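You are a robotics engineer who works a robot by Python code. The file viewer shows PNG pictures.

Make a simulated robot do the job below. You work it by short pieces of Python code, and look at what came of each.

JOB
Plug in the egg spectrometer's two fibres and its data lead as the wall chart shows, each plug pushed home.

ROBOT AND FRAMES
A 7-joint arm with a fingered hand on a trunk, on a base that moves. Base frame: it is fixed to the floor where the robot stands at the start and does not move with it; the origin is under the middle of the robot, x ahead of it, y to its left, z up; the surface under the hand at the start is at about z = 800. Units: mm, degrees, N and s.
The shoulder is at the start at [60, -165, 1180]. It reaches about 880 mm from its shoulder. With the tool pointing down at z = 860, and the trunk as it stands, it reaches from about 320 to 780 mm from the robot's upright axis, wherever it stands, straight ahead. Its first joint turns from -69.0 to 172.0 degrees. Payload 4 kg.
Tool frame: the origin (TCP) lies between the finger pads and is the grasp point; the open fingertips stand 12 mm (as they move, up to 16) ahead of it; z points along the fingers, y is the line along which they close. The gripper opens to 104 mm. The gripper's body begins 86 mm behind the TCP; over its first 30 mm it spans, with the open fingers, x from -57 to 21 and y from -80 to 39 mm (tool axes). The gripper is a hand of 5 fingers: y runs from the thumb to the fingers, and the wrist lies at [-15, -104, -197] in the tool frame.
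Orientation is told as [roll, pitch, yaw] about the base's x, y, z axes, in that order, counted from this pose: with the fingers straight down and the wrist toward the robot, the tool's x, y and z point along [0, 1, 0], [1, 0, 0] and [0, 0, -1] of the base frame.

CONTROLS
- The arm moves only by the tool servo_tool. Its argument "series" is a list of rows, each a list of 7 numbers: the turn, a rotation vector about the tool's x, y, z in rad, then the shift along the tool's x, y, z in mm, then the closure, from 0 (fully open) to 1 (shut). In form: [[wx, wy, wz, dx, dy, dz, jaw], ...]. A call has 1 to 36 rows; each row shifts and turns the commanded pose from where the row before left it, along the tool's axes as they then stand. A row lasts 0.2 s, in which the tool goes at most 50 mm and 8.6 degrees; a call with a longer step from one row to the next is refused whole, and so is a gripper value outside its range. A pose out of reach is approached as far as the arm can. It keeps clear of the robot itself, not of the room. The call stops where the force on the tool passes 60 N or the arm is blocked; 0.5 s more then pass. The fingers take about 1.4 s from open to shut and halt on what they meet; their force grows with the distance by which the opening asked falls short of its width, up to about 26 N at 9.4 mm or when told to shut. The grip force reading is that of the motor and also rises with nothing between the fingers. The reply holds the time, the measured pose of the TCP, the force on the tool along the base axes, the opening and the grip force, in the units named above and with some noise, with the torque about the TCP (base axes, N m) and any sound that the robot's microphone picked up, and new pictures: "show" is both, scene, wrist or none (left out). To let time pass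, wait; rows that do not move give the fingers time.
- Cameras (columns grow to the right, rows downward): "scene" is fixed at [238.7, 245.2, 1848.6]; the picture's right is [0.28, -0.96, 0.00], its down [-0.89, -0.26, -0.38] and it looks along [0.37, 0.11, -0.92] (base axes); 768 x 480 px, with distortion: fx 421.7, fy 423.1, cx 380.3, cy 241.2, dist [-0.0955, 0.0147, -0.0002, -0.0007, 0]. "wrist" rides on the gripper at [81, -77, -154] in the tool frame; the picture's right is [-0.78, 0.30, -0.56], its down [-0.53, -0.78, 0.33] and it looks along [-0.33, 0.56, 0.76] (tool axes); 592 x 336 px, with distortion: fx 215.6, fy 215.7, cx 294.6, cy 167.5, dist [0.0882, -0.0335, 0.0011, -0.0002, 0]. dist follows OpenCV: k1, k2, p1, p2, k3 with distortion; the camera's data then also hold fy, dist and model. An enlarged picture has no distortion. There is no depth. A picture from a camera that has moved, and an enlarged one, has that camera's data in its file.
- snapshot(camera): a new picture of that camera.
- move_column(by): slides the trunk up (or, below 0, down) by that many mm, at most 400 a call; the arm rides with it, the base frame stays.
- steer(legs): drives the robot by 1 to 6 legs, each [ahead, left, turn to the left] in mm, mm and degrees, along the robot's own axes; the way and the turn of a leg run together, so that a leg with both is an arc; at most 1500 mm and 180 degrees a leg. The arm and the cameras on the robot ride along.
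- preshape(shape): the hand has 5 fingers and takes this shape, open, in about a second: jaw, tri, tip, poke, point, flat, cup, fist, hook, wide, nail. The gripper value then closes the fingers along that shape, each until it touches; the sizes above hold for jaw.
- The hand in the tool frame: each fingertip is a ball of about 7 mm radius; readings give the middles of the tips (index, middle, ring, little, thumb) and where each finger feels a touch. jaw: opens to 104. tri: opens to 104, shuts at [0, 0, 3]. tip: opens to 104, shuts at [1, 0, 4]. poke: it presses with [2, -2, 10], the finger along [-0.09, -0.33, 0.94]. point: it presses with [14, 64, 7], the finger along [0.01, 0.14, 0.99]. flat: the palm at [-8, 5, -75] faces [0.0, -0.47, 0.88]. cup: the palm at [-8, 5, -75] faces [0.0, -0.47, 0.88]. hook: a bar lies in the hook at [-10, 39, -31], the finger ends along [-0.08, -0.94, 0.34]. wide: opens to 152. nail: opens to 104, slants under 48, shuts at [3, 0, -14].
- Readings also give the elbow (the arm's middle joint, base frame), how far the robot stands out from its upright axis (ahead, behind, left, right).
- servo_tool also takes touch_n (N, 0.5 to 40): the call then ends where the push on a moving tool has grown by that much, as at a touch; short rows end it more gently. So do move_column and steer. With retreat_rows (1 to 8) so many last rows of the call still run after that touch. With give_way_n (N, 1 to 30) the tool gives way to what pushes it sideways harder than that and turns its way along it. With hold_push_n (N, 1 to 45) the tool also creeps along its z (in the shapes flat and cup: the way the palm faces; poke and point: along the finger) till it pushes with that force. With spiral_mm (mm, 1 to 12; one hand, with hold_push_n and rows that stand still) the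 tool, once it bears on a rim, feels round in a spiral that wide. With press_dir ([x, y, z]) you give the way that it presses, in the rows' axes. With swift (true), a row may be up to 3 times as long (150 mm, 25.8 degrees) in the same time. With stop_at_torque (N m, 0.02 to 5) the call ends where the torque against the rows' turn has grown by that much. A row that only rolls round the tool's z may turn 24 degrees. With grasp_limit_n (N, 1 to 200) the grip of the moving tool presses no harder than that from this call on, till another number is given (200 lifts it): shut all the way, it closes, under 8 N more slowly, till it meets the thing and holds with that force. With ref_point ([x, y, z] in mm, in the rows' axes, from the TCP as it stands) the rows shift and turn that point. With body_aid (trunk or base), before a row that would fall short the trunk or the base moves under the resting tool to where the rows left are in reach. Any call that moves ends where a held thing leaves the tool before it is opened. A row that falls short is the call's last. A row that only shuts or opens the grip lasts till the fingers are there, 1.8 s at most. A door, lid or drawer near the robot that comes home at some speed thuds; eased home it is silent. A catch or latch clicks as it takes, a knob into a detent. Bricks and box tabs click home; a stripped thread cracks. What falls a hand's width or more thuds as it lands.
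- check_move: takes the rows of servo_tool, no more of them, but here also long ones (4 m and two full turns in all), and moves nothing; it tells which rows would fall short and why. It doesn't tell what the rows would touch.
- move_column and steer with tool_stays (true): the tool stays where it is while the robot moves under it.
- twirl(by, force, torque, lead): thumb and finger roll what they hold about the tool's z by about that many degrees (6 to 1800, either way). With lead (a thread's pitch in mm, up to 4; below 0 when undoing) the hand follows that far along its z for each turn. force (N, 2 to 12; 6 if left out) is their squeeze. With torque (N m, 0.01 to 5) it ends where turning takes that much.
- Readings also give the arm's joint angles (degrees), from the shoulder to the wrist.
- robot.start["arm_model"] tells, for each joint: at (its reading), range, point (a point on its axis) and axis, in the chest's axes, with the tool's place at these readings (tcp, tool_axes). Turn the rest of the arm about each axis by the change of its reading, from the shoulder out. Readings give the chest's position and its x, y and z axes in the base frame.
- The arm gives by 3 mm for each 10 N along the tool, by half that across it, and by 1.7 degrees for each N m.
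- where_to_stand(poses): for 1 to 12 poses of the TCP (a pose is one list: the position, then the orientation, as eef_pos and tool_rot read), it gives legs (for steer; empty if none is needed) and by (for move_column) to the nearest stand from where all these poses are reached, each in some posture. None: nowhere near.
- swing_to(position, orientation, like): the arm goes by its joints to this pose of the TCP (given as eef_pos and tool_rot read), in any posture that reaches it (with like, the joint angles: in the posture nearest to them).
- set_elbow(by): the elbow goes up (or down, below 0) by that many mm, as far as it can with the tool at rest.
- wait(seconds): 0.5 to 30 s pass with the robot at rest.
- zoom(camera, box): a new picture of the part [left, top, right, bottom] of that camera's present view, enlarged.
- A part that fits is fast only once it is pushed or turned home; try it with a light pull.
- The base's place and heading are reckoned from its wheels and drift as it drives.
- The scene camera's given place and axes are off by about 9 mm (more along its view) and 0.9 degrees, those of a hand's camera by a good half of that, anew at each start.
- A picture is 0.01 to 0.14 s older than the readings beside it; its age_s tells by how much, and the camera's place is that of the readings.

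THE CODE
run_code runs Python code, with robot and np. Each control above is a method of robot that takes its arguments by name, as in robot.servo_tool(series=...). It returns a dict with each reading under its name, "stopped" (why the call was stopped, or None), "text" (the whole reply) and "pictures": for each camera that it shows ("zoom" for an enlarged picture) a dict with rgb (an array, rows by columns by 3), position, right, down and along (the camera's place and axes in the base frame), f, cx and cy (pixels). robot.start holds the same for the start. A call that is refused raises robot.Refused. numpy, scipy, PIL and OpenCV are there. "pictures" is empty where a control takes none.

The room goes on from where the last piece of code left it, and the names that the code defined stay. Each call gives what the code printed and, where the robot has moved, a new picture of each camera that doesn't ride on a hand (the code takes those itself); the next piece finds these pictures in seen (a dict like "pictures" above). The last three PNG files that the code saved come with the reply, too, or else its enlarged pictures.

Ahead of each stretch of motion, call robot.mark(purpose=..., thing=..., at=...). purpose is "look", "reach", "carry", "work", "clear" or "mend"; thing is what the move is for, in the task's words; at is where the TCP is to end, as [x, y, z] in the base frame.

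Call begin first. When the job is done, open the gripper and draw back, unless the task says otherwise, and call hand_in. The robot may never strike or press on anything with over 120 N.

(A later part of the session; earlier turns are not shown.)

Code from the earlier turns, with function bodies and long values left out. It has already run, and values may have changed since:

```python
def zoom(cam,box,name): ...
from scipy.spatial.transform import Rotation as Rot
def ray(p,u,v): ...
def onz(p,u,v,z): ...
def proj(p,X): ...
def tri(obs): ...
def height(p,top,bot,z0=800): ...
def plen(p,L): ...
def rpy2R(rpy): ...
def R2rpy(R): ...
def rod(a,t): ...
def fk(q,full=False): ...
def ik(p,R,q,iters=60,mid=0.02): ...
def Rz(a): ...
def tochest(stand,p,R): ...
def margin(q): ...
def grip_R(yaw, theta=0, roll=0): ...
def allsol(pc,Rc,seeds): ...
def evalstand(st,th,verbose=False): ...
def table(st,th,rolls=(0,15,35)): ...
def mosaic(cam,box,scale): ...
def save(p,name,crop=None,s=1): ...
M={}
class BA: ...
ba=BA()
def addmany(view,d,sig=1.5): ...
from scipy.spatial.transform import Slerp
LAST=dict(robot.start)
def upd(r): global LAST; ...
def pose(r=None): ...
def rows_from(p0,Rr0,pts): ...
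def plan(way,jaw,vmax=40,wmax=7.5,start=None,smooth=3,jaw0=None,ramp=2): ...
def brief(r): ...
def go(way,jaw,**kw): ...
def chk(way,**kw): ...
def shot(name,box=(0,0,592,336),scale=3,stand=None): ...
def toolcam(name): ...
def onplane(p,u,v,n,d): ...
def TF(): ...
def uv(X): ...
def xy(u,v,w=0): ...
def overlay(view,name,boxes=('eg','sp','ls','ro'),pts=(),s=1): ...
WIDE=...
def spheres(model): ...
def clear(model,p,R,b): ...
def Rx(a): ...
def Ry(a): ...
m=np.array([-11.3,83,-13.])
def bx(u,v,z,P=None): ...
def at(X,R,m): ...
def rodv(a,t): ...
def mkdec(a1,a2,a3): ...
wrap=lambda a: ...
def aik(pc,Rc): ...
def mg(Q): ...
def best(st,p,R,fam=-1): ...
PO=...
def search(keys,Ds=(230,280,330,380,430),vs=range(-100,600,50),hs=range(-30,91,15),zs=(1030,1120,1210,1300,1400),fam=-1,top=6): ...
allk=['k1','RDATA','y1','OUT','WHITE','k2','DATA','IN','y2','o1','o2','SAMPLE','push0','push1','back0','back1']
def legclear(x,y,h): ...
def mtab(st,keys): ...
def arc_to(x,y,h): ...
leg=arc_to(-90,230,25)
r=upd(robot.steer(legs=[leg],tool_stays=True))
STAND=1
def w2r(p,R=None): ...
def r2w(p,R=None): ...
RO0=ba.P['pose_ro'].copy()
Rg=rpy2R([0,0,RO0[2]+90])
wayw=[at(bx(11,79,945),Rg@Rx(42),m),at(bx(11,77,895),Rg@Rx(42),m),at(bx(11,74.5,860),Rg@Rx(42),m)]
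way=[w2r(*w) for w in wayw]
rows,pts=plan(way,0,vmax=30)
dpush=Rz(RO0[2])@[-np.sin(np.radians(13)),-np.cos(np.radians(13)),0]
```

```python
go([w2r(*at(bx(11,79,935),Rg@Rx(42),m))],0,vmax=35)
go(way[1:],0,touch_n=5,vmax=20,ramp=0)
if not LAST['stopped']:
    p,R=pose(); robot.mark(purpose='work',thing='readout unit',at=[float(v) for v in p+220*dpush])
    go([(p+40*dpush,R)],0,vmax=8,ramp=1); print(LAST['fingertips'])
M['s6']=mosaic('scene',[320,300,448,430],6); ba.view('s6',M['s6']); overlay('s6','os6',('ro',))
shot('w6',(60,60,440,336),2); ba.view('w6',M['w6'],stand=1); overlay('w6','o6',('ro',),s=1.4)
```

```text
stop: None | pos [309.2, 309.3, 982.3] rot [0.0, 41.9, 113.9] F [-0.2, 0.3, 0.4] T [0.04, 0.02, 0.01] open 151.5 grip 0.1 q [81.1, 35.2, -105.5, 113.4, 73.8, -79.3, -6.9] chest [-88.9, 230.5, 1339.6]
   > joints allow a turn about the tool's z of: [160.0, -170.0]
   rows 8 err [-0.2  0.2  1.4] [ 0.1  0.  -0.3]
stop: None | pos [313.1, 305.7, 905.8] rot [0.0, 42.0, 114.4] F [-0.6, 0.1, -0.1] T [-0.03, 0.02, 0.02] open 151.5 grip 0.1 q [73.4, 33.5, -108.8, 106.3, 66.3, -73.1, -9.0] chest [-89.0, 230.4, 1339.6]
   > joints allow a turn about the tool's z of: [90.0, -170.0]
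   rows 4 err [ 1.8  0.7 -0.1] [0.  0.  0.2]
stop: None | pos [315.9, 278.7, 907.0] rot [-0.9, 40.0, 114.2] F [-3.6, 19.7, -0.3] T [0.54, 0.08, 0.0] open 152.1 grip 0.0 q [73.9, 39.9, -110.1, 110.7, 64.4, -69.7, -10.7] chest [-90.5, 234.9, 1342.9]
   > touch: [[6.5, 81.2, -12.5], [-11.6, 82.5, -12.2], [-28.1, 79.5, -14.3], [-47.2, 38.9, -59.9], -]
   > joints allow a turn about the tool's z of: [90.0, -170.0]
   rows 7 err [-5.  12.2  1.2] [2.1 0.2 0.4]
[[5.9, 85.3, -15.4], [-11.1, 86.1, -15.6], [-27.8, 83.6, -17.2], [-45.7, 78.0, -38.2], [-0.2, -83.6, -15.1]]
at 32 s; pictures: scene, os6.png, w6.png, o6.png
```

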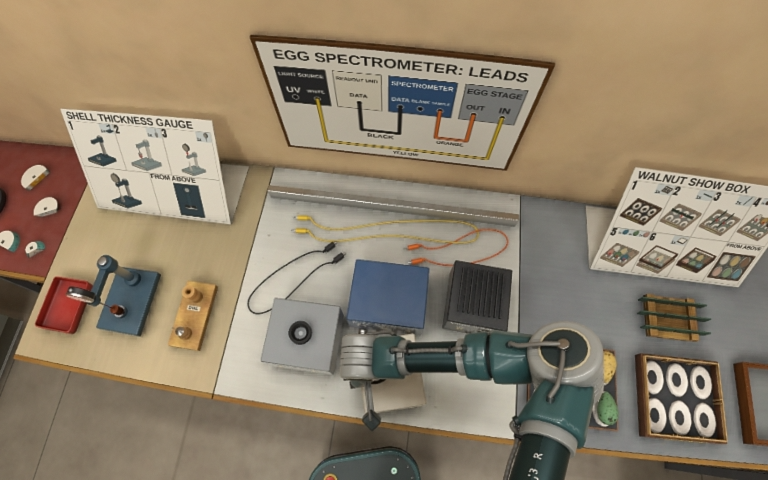

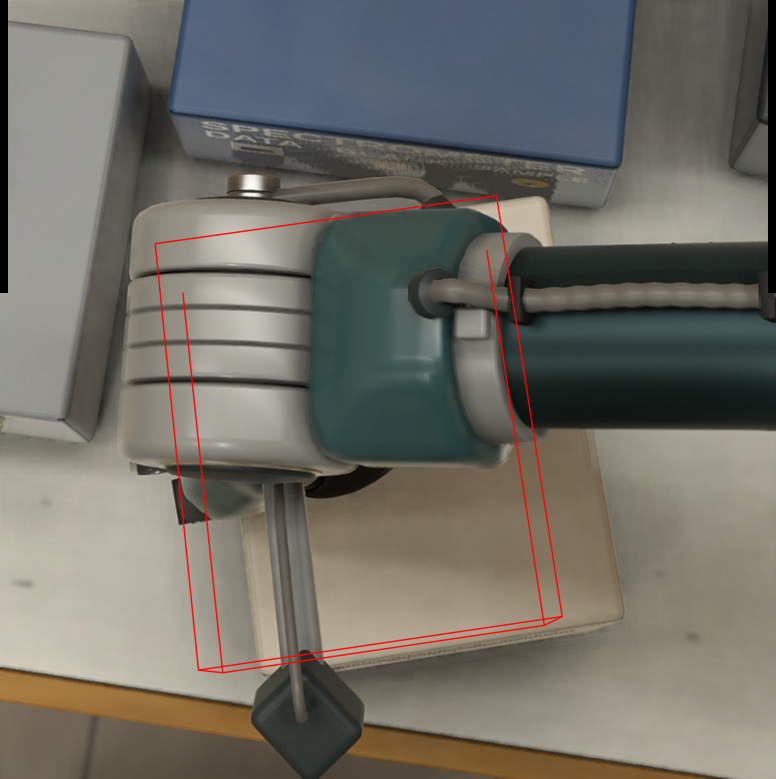

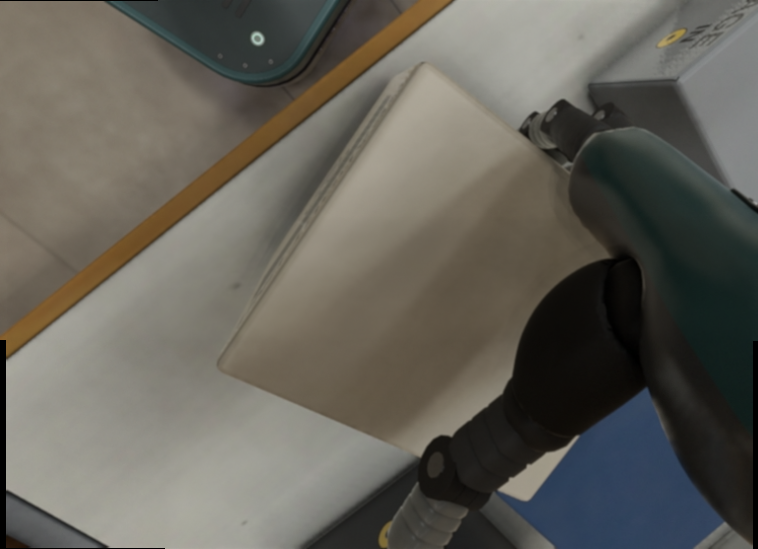

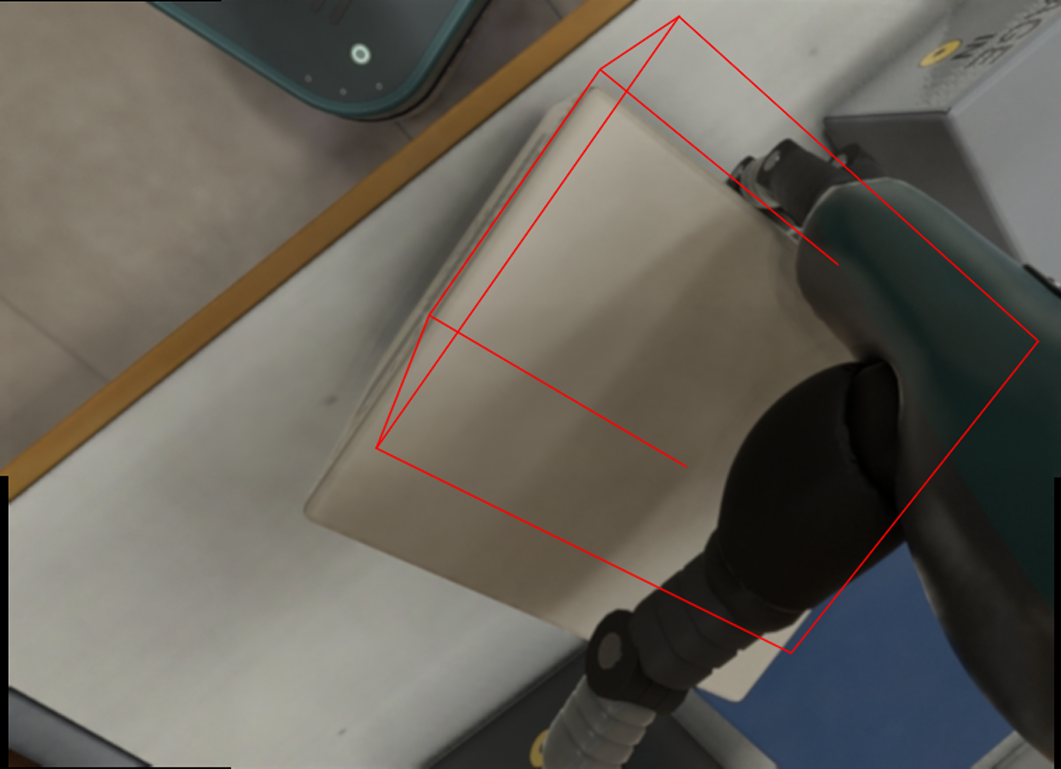

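```python
CMD=(p+40*dpush,R)
def turn_about(P,mm,ang,shift):
    X=P[0]+P[1]@mm; Rn=Rz(ang)@P[1]; return (X+shift-Rn@mm,Rn)
dp2=TF()[1]@np.array([-0.03,-1,0])
w1=turn_about(CMD,m,-3,15*dp2); w2=turn_about(CMD,m,-9,95*dp2)
go([w1,w2],0,start=CMD,vmax=12,ramp=1); CMD=w2
def ro_from(view,d,name):
    ba.par('pose_'+name,ba.P['pose_ro'].copy(),[200,200,30]); addmany(view,{name+' '+k:v for k,v in d.items()})
M['s7']=mosaic('scene',[340,300,480,430],5); ba.view('s7',M['s7']); overlay('s7','os7',('ro',))
shot('w7',(60,60,440,336),2); ba.view('w7',M['w7'],stand=1)
```

```text
stop: None | pos [316.5, 189.0, 913.2] rot [-1.6, 38.3, 106.4] F [-9.8, 24.8, 10.0] T [1.27, -0.04, 0.77] open 151.4 grip 0.1 q [73.1, 57.2, -111.2, 118.9, 60.9, -65.5, -11.5] chest [-92.1, 235.6, 1342.2]
   > touch: [[6.4, 75.2, -7.7], [-11.0, 79.0, -10.5], [-28.0, 80.9, -13.7], [-47.6, 37.2, -61.3], -]
   > joints allow a turn about the tool's z of: [90.0, -180.0]
   rows 10 err [-5.8 18.9  7.4] [ 3.9 -0.2  2. ]
at 36 s; pictures: scene, os7.png, w7.png
```

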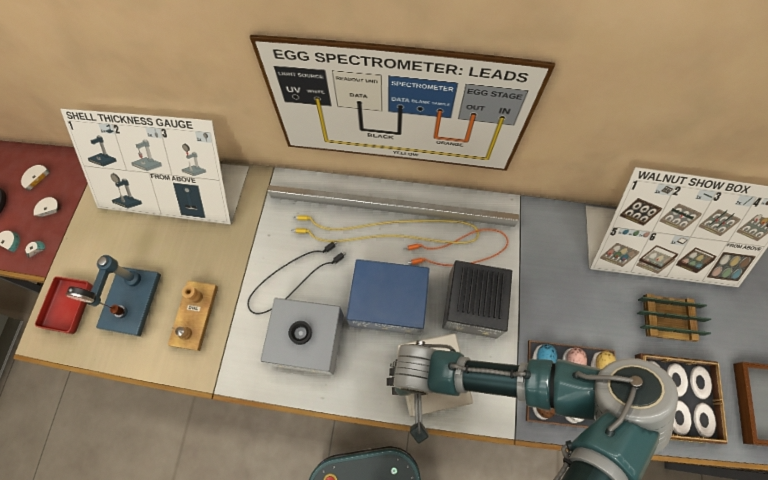

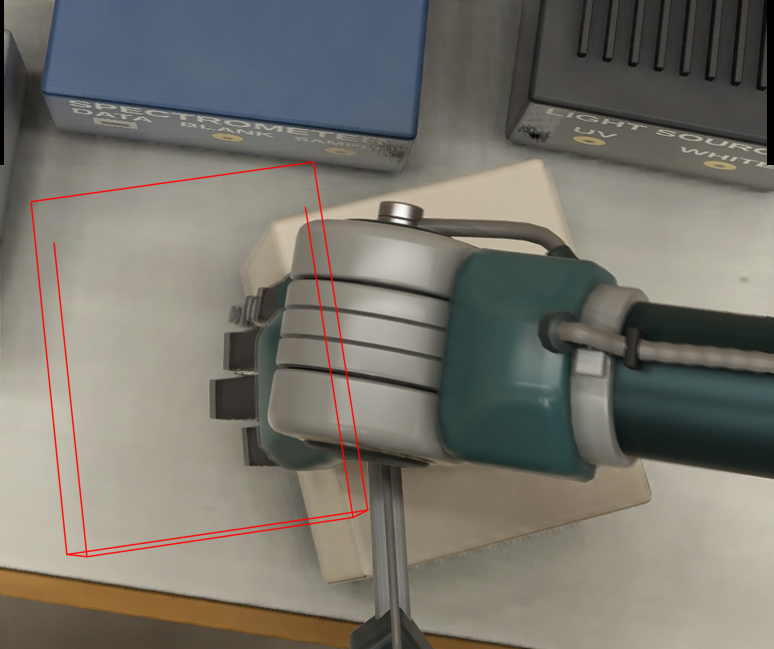

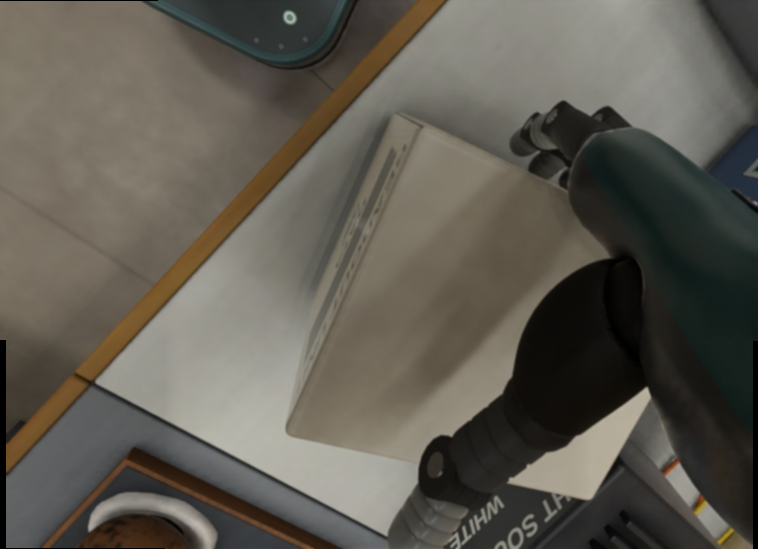

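```python
robot.mark(purpose='mend',thing='readout unit',at=[float(v) for v in CMD[0]-42*dp2])
w=turn_about(CMD,m,6,-44*dp2+[0,0,-1])
go([w],0,start=CMD,vmax=6,ramp=1); CMD=w
M['s8']=mosaic('scene',[340,300,480,430],5); ba.view('s8',M['s8']); overlay('s8','os8',('ro',))
shot('w8',(60,60,440,336),2); ba.view('w8',M['w8'],stand=1)
```

```text
stop: None | pos [321.4, 214.4, 902.8] rot [0.1, 42.3, 111.2] F [0.2, -0.5, 1.2] T [0.02, 0.01, -0.01] open 151.4 grip 0.0 q [74.0, 48.1, -112.4, 114.2, 62.7, -69.7, -10.9] chest [-88.0, 230.0, 1341.1]
   > joints allow a turn about the tool's z of: [90.0, -180.0]
   rows 9 err [-2.5 -0.6 -2. ] [-0.3 -0.  -0.3]
at 38 s; pictures: scene, os8.png, w8.png
```

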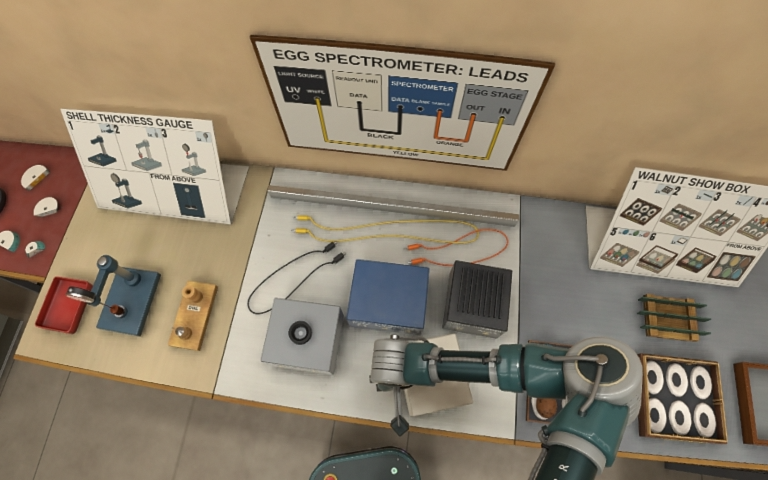

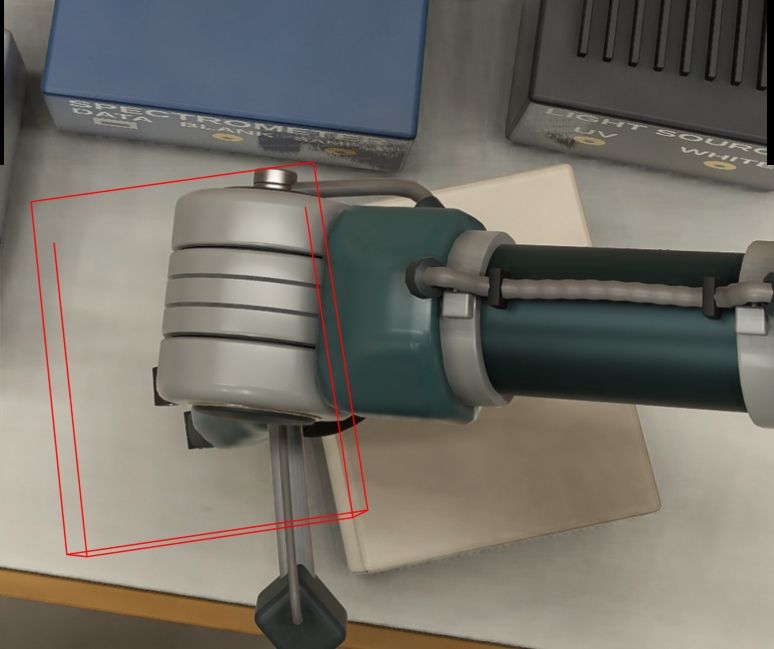

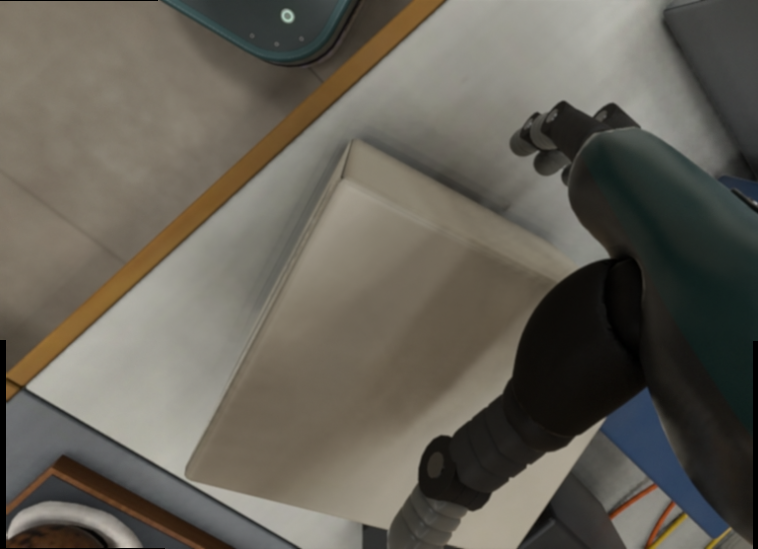

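```python
ro_from('s8',{'tBR':(570,163),'tFR':(662,510),'tFL':(364,573)},'ro2')
ro_from('w8',{'tFL':(342,179),'bFL':(353,139),'tFR':(184,477)},'ro2')
addmany('w8',{'eg bFR':(664,8)}); addmany('w6',{'eg bFR':(588,84),'eg tFR':(677,79),'eg IN':(671,38)})
addmany('s8',{'sp DATA':(115,124),'sp BLANK':(227,137),'sp SAMPLE':(341,152),'ls WHITE':(720,166),'ls UV':(589,141)},1)
ba.solve(); ba.show(('pose','st'))
for c in('tFL','tFR','tBR','tBL'): print(c,uv(ba.pt(('ro2',c))))
overlay('s8','os8',('ro2',)); overlay('w8','o8',('ro2',),s=1.3)
```

```text
rms 0.72 n 153
  res ('w0', ('ro', 'bFR')) [-8.9 -0.7]
pose_eg [345.44 495.88   9.33] +- [1.28 1.15 0.34]
pose_sp [494.32 329.59   9.34] +- [1.08 1.53 0.34]
pose_ls [547.06 121.75   5.71] +- [1.69 1.75 0.37]
pose_ro [311.62 300.37  24.43] +- [0.6  0.67 0.33]
st1 [-0.56 -1.85  0.09] +- [0.57 0.67 0.13]
pose_ro2 [341.96 182.82  27.8 ] +- [0.93 0.91 0.36]
tFL [-190.8 -171.8  120.9]
tFR [-150.2 -293.5  120.9]
tBR [  -9.5 -246.5  120.9]
tBL [ -50.2 -124.8  120.9]
at 38 s; pictures: os8.png, o8.png
```

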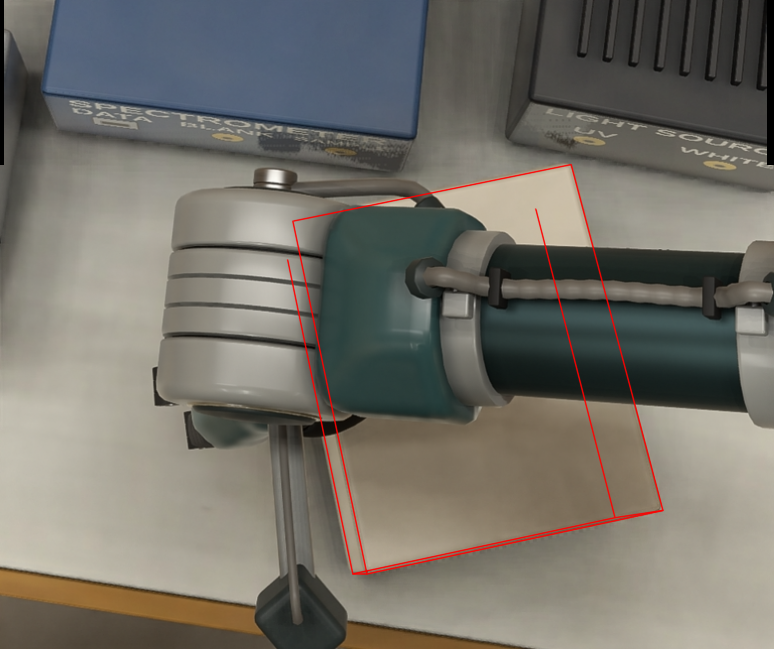

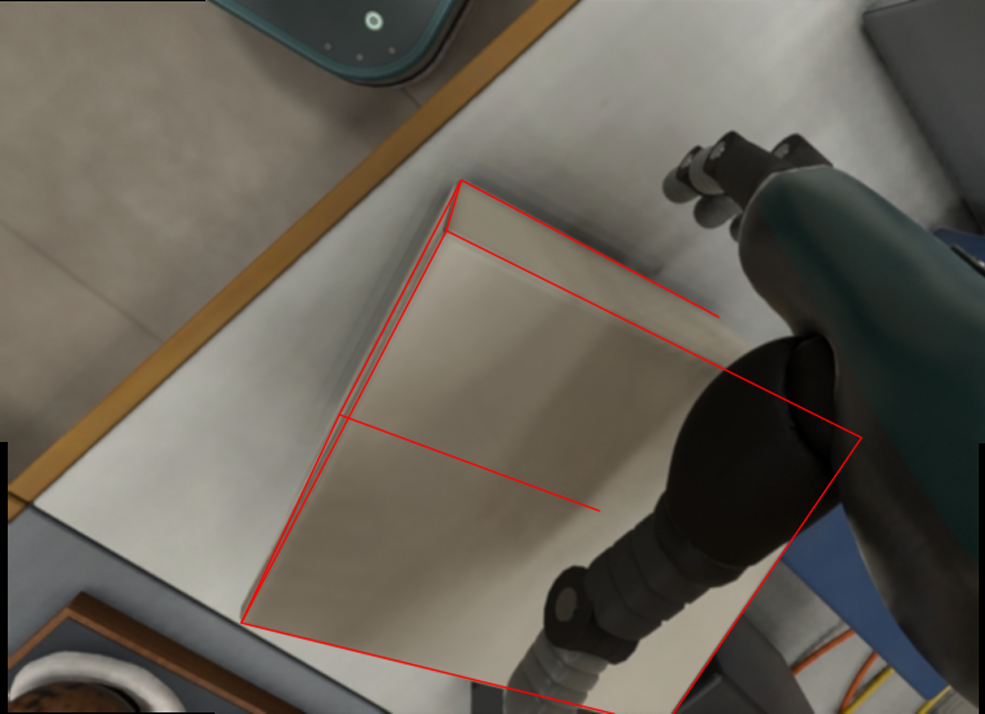

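```python
P2=ba.P['pose_ro2'].copy(); R2=rpy2R([0,0,P2[2]+90-2])@Rx(58)
wayw=[at(bx(35,84,842,P2),R2,m),at(bx(35,74,838,P2),R2,m)]
way=[w2r(*w) for w in wayw]
rows,pts=plan(way,0,vmax=20,wmax=5)
for pp,RR,j in pts: print(pp,[clear(WIDE,*r2w(pp,RR),b) for b in('ro2','eg','sp','table')])
dp3=TF()[1]@np.array([0,-1,0])
push=[turn_about(way[-1],m,-1,18*dp3),turn_about(way[-1],m,-13,118*dp3)]
r=chk(way+push)
if 'every row is in reach' in r['text']:
    robot.mark(purpose='reach',thing='readout unit',at=[float(v) for v in way[-1][0]])
    go(way,0,vmax=20,wmax=5)
    robot.mark(purpose='work',thing='readout unit',at=[float(v) for v in push[-1][0]])
    half=turn_about(way[-1],m,-6,60*dp3)
    go([push[0],half],0,start=way[-1],vmax=10,ramp=1); CMD=half
    M['s9']=mosaic('scene',[360,300,500,430],5); ba.view('s9',M['s9']); overlay('s9','os9',('ro2',))
    shot('w9',(60,60,440,336),2); ba.view('w9',M['w9'],stand=1)
```

```text
[323.8 215.  903. ] [(29.2, 3), (93.8, 1), (77.0, 3), (44.6, 1)]
[328.6 216.2 903.5] [(28.2, 1), (94.2, 1), (73.0, 3), (41.7, 1)]
[335.9 217.9 904.2] [(22.7, 1), (95.0, 1), (66.8, 3), (37.6, 1)]
[343.4 219.  904.7] [(16.2, 1), (95.2, 2), (60.6, 3), (33.6, 1)]
[349.8 216.8 903.7] [(8.5, 1), (97.1, 2), (55.5, 3), (29.8, 1)]
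[352.6 212.1 901.5] [(2.9, 1), (101.7, 2), (53.4, 3), (27.5, 1)]
8 rows: every row is in reach
fingertips at the last pose, as now bent (base frame): [[343.0, 147.0, 840.0], [359.0, 151.0, 839.0], [374.0, 158.0, 840.0], [389.0, 177.0, 856.0], [368.0, 63.0, 981.0]]
stop: None | pos [354.4, 212.7, 901.9] rot [0.1, 58.0, 116.4] F [-0.2, -0.2, 1.0] T [0.0, 0.05, -0.02] open 151.4 grip 0.1 q [74.8, 37.8, -115.8, 105.9, 61.1, -81.4, -11.8] chest [-87.7, 230.2, 1341.1]
   > joints allow a turn about the tool's z of: [80.0, -120.0]
   rows 6 err [1.8 0.6 0.4] [-0.   0.   0.6]
stop: None | pos [357.7, 162.6, 903.5] rot [-1.1, 55.6, 109.1] F [-1.8, 16.8, -3.3] T [0.88, 0.15, -0.07] open 151.3 grip 0.1 q [75.0, 47.8, -116.5, 109.9, 59.6, -77.5, -11.2] chest [-87.5, 232.6, 1343.7]
   > touch: [[6.2, 78.8, -10.5], [-10.2, 80.4, -9.5], [-27.7, 77.9, -11.2], -, -]
   > joints allow a turn about the tool's z of: [90.0, -130.0]
   rows 8 err [ 1.1 10.9  2. ] [2.5 0.2 0.3]
at 42 s; pictures: scene, os9.png, w9.png
```

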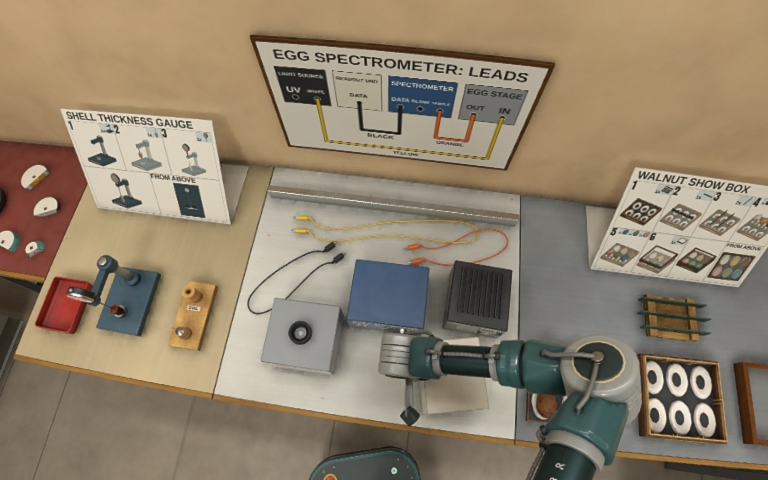

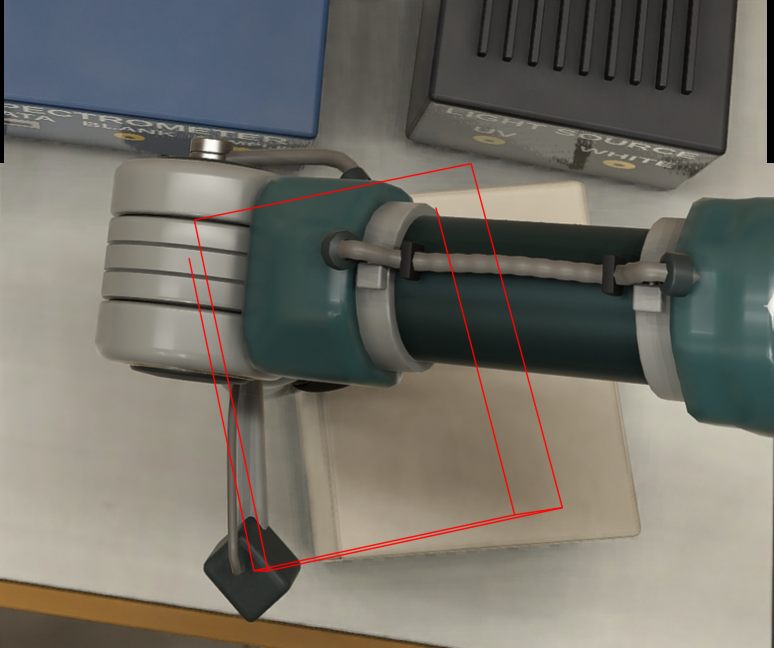

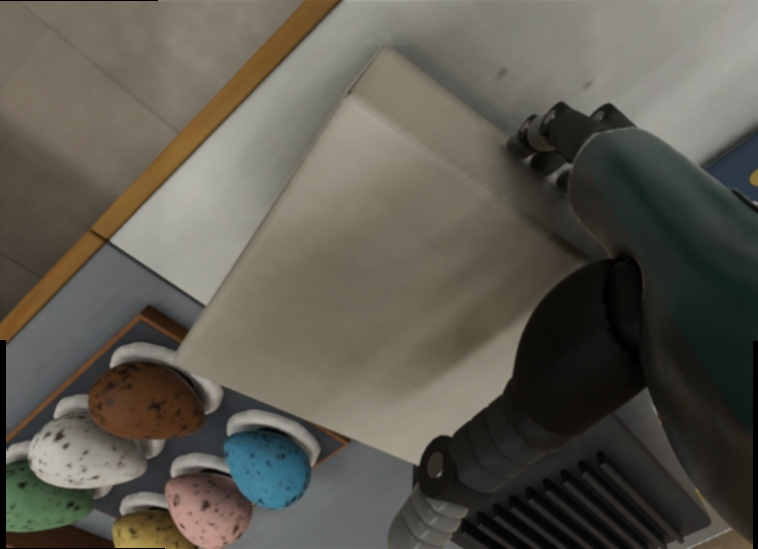

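```python
ro_from('s9',{'tBR':(585,181),'tFR':(641,535),'tFL':(341,559),'bFL':(313,561)},'ro3')
ro_from('w9',{'tFL':(350,93),'bFL':(385,44),'tFR':(174,359)},'ro3')
ba.solve(); print(ba.P['pose_ro3'])
for c in('tFL','tFR','tBR','tBL'): print(c,uv(ba.pt(('ro3',c))))
rest=218+uv(ba.pt(('ro3','tBL')))[1]; print(rest)
dp4=TF()[1]@np.array([-0.08,-1,0])
w=turn_about(CMD,m,-5,rest*dp4)
go([w],0,start=CMD,vmax=10,ramp=1); CMD=w
robot.mark(purpose='clear',thing='readout unit',at=[float(v) for v in CMD[0]-26*dp4])
w=(CMD[0]-26*dp4,CMD[1]); go([w],0,start=CMD,vmax=12,ramp=1); CMD=w
M['s10']=mosaic('scene',[370,300,510,430],5); ba.view('s10',M['s10']); overlay('s10','os10',('ro3',))
shot('w10',(60,60,440,336),2); ba.view('w10',M['w10'],stand=1)
```

```text
rms 0.74 n 160
  res ('w0', ('ro', 'bFR')) [-9.  -0.7]
[351.4 142.8  20.6]
tFL [-182.6 -201.4  120.6]
tFR [-157.3 -327.2  120.6]
tBR [ -11.6 -297.9  120.6]
tBL [ -37.  -172.1  120.6]
45.89320923955728
stop: None | pos [356.2, 117.2, 903.3] rot [-1.3, 55.1, 104.1] F [-1.3, 16.5, -1.9] T [0.91, 0.1, -0.02] open 151.7 grip 0.0 q [74.6, 55.4, -116.8, 111.8, 58.7, -75.5, -11.4] chest [-87.8, 232.5, 1343.8]
   > touch: [[6.2, 79.1, -9.9], [-11.1, 81.3, -9.8], [-27.8, 80.1, -11.2], -, -]
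   > joints allow a turn about the tool's z of: [90.0, -140.0]
   rows 6 err [ 0.8 11.8  1.8] [3.  0.  0.5]
stop: None | pos [354.4, 131.9, 902.9] rot [-0.3, 57.7, 104.8] F [0.2, -0.2, 0.3] T [0.04, 0.01, -0.02] open 150.8 grip 0.0 q [75.4, 50.1, -117.8, 109.6, 60.7, -78.4, -8.7] chest [-87.9, 229.7, 1343.4]
   > joints allow a turn about the tool's z of: [80.0, -140.0]
   rows 4 err [1.1 0.5 1.4] [ 0.3 -0.1  0.3]
at 45 s; pictures: scene, os10.png, w10.png
```

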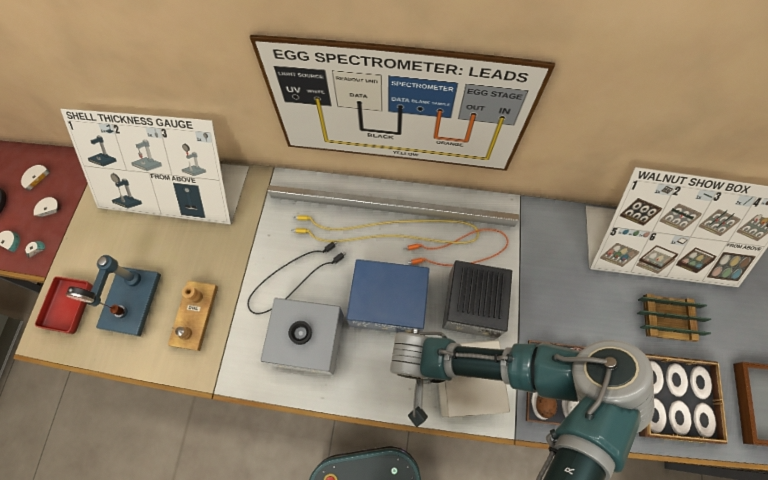

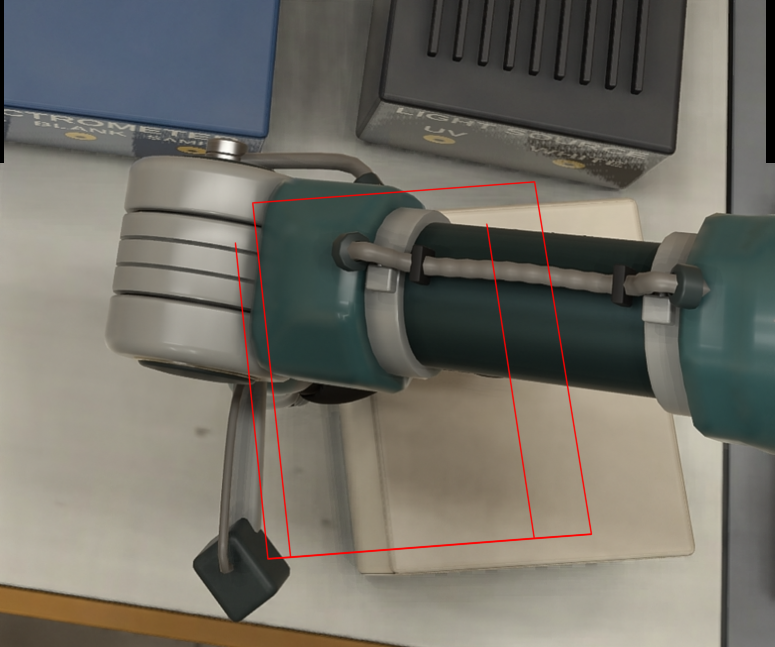

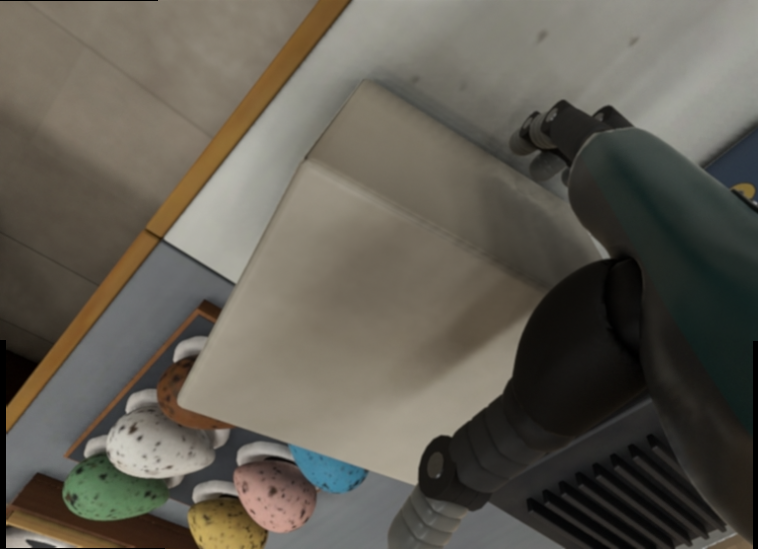

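```python
ro_from('s10',{'tBR':(637,198),'tFR':(695,554),'tFL':(394,573),'bFL':(360,574)},'ro4')
ro_from('w10',{'tFL':(305,157),'bFL':(367,78),'tFR':(177,403)},'ro4')
for k,a,b in [('o1t',(683,254),None),('o1b',(756,240),None),('o2t',(697,311),None),('o2b',(772,295),None)]: print(k,onz(ba.camd('s0'),*a,808.5),uv(onz(ba.camd('s0'),*a,808.5)))
ba.solve(); print(ba.P['pose_ro4'],[uv(ba.pt(('ro4',c))) for c in('tFL','tFR','tBR','tBL')])
zs=(1050,1150,1250,1325,1400)
for st in [(-88,230,25.5),(-85,470,50),(-100,400,40),(-100,480,30),(-110,520,15)]:
    T=mtab(st,allk); print(st,round(legclear(*st)))
    print('   '+'  '.join(f"{k}:{'/'.join('%d'%v if v>0 else '-' for v in rw)}" for k,rw in zip(allk,T) if not k.startswith('push')))
```

```text
o1t [643.1 331.5 808.5] [ 221.1 -110.2    5.3]
o1b [666.8 286.7 808.5] [ 237.3 -158.3    5.3]
o2t [606.2 311.7 808.5] [ 181.5 -123.8    5.3]
o2b [631.2 266.5 808.5] [ 198.9 -172.4    5.3]
rms 0.74 n 167
  res ('w0', ('ro', 'bFR')) [-9.  -0.7]
[356.9  98.5  19.9] [array([-183.6, -245.2,  120.6]), array([-159.8, -371.2,  120.6]), array([ -13.9, -343.6,  120.6]), array([ -37.7, -217.6,  120.6])]
(-88, 230, 25.5) 158
   k1:-/-/-/-/-  RDATA:0/5/15/14/17  y1:-/-/-/-/-  OUT:18/18/18/18/16  WHITE:14/18/25/31/40  k2:-/-/-/-/-  DATA:2/6/8/7/14  IN:26/26/26/27/26  y2:26/13/-/-/-  o1:63/56/41/-/-  o2:53/55/41/11/-  SAMPLE:6/13/14/19/28  back0:18/16/21/28/38  back1:10/3/12/19/28
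(-85, 470, 50) 53
   k1:8/11/9/16/-  RDATA:-/-/-/12/27  y1:57/63/66/52/25  OUT:-/0/12/16/27  WHITE:11/22/37/48/51  k2:9/15/15/15/-  DATA:-/3/9/20/27  IN:-/-/4/15/24  y2:47/53/64/64/45  o1:40/25/41/-/-  o2:43/28/43/18/-  SAMPLE:2/8/17/28/31  back0:17/22/32/35/30  back1:-/0/16/24/34
(-100, 400, 40) 128
   k1:-/4/-/-/-  RDATA:-/-/-/12/22  y1:65/61/46/23/-  OUT:12/17/17/24/28  WHITE:16/23/31/27/37  k2:7/7/11/-/-  DATA:2/10/12/16/22  IN:-/5/15/18/30  y2:62/68/61/45/-  o1:57/58/43/14/-  o2:49/56/44/21/-  SAMPLE:3/7/18/27/39  back0:12/12/25/36/32  back1:7/6/11/19/23
(-100, 480, 30) 88
   k1:0/7/-/-/-  RDATA:-/-/-/12/22  y1:65/61/46/23/-  OUT:4/9/14/20/28  WHITE:25/31/33/37/46  k2:5/6/15/-/-  DATA:4/8/14/20/27  IN:-/-/11/17/28  y2:62/68/61/46/-  o1:53/45/22/-/-  o2:45/44/24/-/-  SAMPLE:9/12/22/32/42  back0:22/24/32/42/29  back1:15/14/19/26/36
(-110, 520, 15) 84
   k1:4/-/-/-/-  RDATA:-/-/3/15/30  y1:51/44/21/-/-  OUT:6/11/14/22/28  WHITE:44/47/50/58/61  k2:5/7/-/-/-  DATA:4/9/16/22/30  IN:-/2/14/20/31  y2:58/54/46/22/-  o1:28/-/-/-/-  o2:23/-/-/-/-  SAMPLE:17/21/29/39/48  back0:32/41/50/58/61  back1:24/22/27/34/43
at 45 s; pictures: none, as the robot has not moved
```

```python
def chkway(way,dz=0,start=None,n=36):
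    p0,Rr0=start or pose(); pts=[]; prev=(p0,Rr0)
    for k,(pp,RR) in enumerate(way):
        pp=np.array(pp,float)+[0,0,dz]; ang=np.degrees(Rot.from_matrix(prev[1].T@RR).magnitude()); ns=max(1,int(np.ceil(ang/60)))
        sl=Slerp([0,1],Rot.from_matrix([prev[1],RR]))
        for i in range(1,ns+1): pts.append((prev[0]+(pp-prev[0])*i/ns,sl(i/ns).as_matrix(),0,k))
        prev=(pp,RR)
    r=robot.check_move(series=rows_from(p0,Rr0,[q[:3] for q in pts])); t=r['text'].split('\n')[0]
    print('dz',dz,'rows->way',[q[3] for q in pts],'\n    ',t[:420]); return r
p,R=pose()
SA=ba.pt(('sp','SAMPLE')); OU=ba.pt(('eg','OUT')); U=TF()[1][:,0]
for ro in(15,30):
  Ri=grip_R(9.3,20,ro)
  seq=[(p+[0,0,110],R),([540,290,1000],grip_R(119,20,15)),([620,288,812],grip_R(119,20,20)),([600,288,960],grip_R(110,20,20)),(SA-110*U+[0,0,130],Ri),(SA-90*U,Ri),(SA-18*U,Ri),(SA-70*U+[0,0,140],Ri),
     ([640,308,960],grip_R(119,20,0)),([656,308,812],grip_R(119,20,0)),([630,320,980],grip_R(110,20,0)),(OU-90*U+[0,0,130],Ri),(OU-80*U,Ri),(OU-18*U,Ri)]
  for dz in(0,45,90): chkway(seq,dz)
```

```text
dz 0 rows->way [0, 1, 1, 2, 3, 4, 4, 5, 6, 7, 8, 8, 9, 10, 11, 11, 12, 13] 
     would fall short: row 4, 13, 16, 17, 18 (row 4: the arm is stretched; short by 27.0 mm and 1.0 degrees; another posture of the arm reaches the last pose; with body_aid the robot looks for a place from which the rows are in reach)
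dz 45 rows->way [0, 1, 1, 2, 3, 4, 4, 5, 6, 7, 8, 8, 9, 10, 11, 11, 12, 13] 
     would fall short: row 7, 8, 10, 16, 17, 18 (row 7: joint 6, 7 at its end (1 is at the shoulder); short by 30.0 mm and 10.0 degrees; another posture of the arm reaches the last pose; with body_aid the robot looks for a place from which the rows are in reach)
dz 90 rows->way [0, 1, 1, 2, 3, 4, 4, 5, 6, 7, 8, 8, 9, 10, 11, 11, 12, 13] 
     would fall short: row 7, 8, 10, 11, 16, 17, 18 (row 7: joint 6, 7 at its end (1 is at the shoulder); short by 37.0 mm and 13.0 degrees; another posture of the arm reaches the last pose; with body_aid the robot looks for a place from which the rows are in reach)
dz 0 rows->way [0, 1, 1, 2, 3, 4, 4, 5, 6, 7, 8, 8, 9, 10, 11, 11, 12, 13] 
     would fall short: row 4, 13, 16, 17 (row 4: the arm is stretched; short by 27.0 mm and 1.0 degrees; another posture of the arm reaches the last pose; with body_aid the robot looks for a place from which the rows are in reach)
dz 45 rows->way [0, 1, 1, 2, 3, 4, 4, 5, 6, 7, 8, 8, 9, 10, 11, 11, 12, 13] 
     would fall short: row 16, 17 (row 16: joint 6, 7 at its end (1 is at the shoulder); short by 121.0 mm and 25.0 degrees; another posture of the arm reaches the last pose; with body_aid the robot looks for a place from which the rows are in reach)
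dz 90 rows->way [0, 1, 1, 2, 3, 4, 4, 5, 6, 7, 8, 8, 9, 10, 11, 11, 12, 13] 
     would fall short: row 7, 10, 16, 17, 18 (row 7: joint 6, 7 at its end (1 is at the shoulder); short by 14.0 mm and 5.0 degrees; another posture of the arm reaches the last pose; with body_aid the robot looks for a place from which the rows are in reach)
at 45 s; pictures: scene
```

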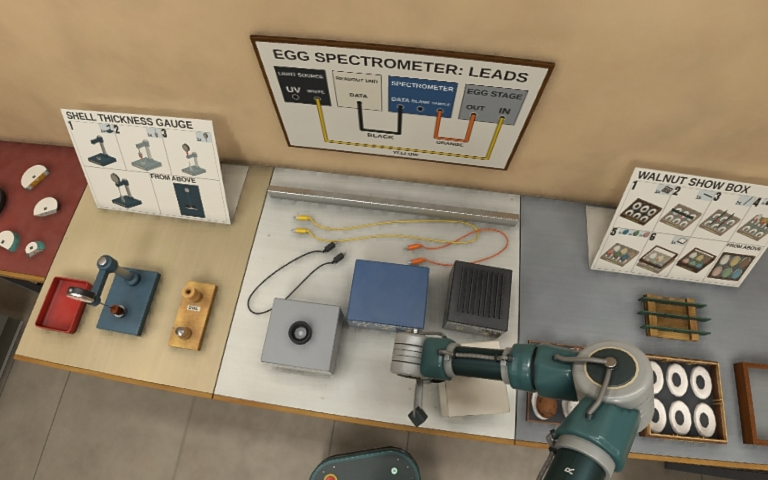

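```python
p,R=pose()
robot.mark(purpose='reach',thing='orange fibre',at=[620.,288.,812.])
Rh=grip_R(119,15,20)
go([(p+[-5,8,105],R@Rx(-5)),([470,235,1030],rpy2R([0,30,65])),w2r([560,285,975],Rh)],0)
r=upd(robot.preshape(shape='tip')); print(r['fingertips'],r['opening'])
shot('w11',(60,20,480,336),3); ba.view('w11',M['w11'],stand=1)
M['s11']=mosaic('scene',[340,180,500,340],5); ba.view('s11',M['s11']); save(M['s11'],'s11')
```

```text
stop: None | pos [562.0, 286.3, 974.7] rot [15.2, 20.3, 28.7] F [0.6, -0.7, 0.6] T [0.03, 0.01, 0.02] open 151.6 grip 0.0 q [75.5, 47.9, -94.0, 71.3, 91.4, -52.2, 25.6] chest [-88.0, 228.9, 1344.1]
   > joints allow a turn about the tool's z of: [100.0, -60.0]
   rows 17 err [ 1.4  0.  -0.3] [ 0.   0.4 -0.2]
[[-0.3, 59.3, 2.4], [-9.0, -3.1, -43.8], [-25.0, -6.0, -49.7], [-36.5, -8.0, -55.4], [-0.2, -61.3, 1.1]] 103.7
at 50 s; pictures: scene, w11.png, s11.png
```

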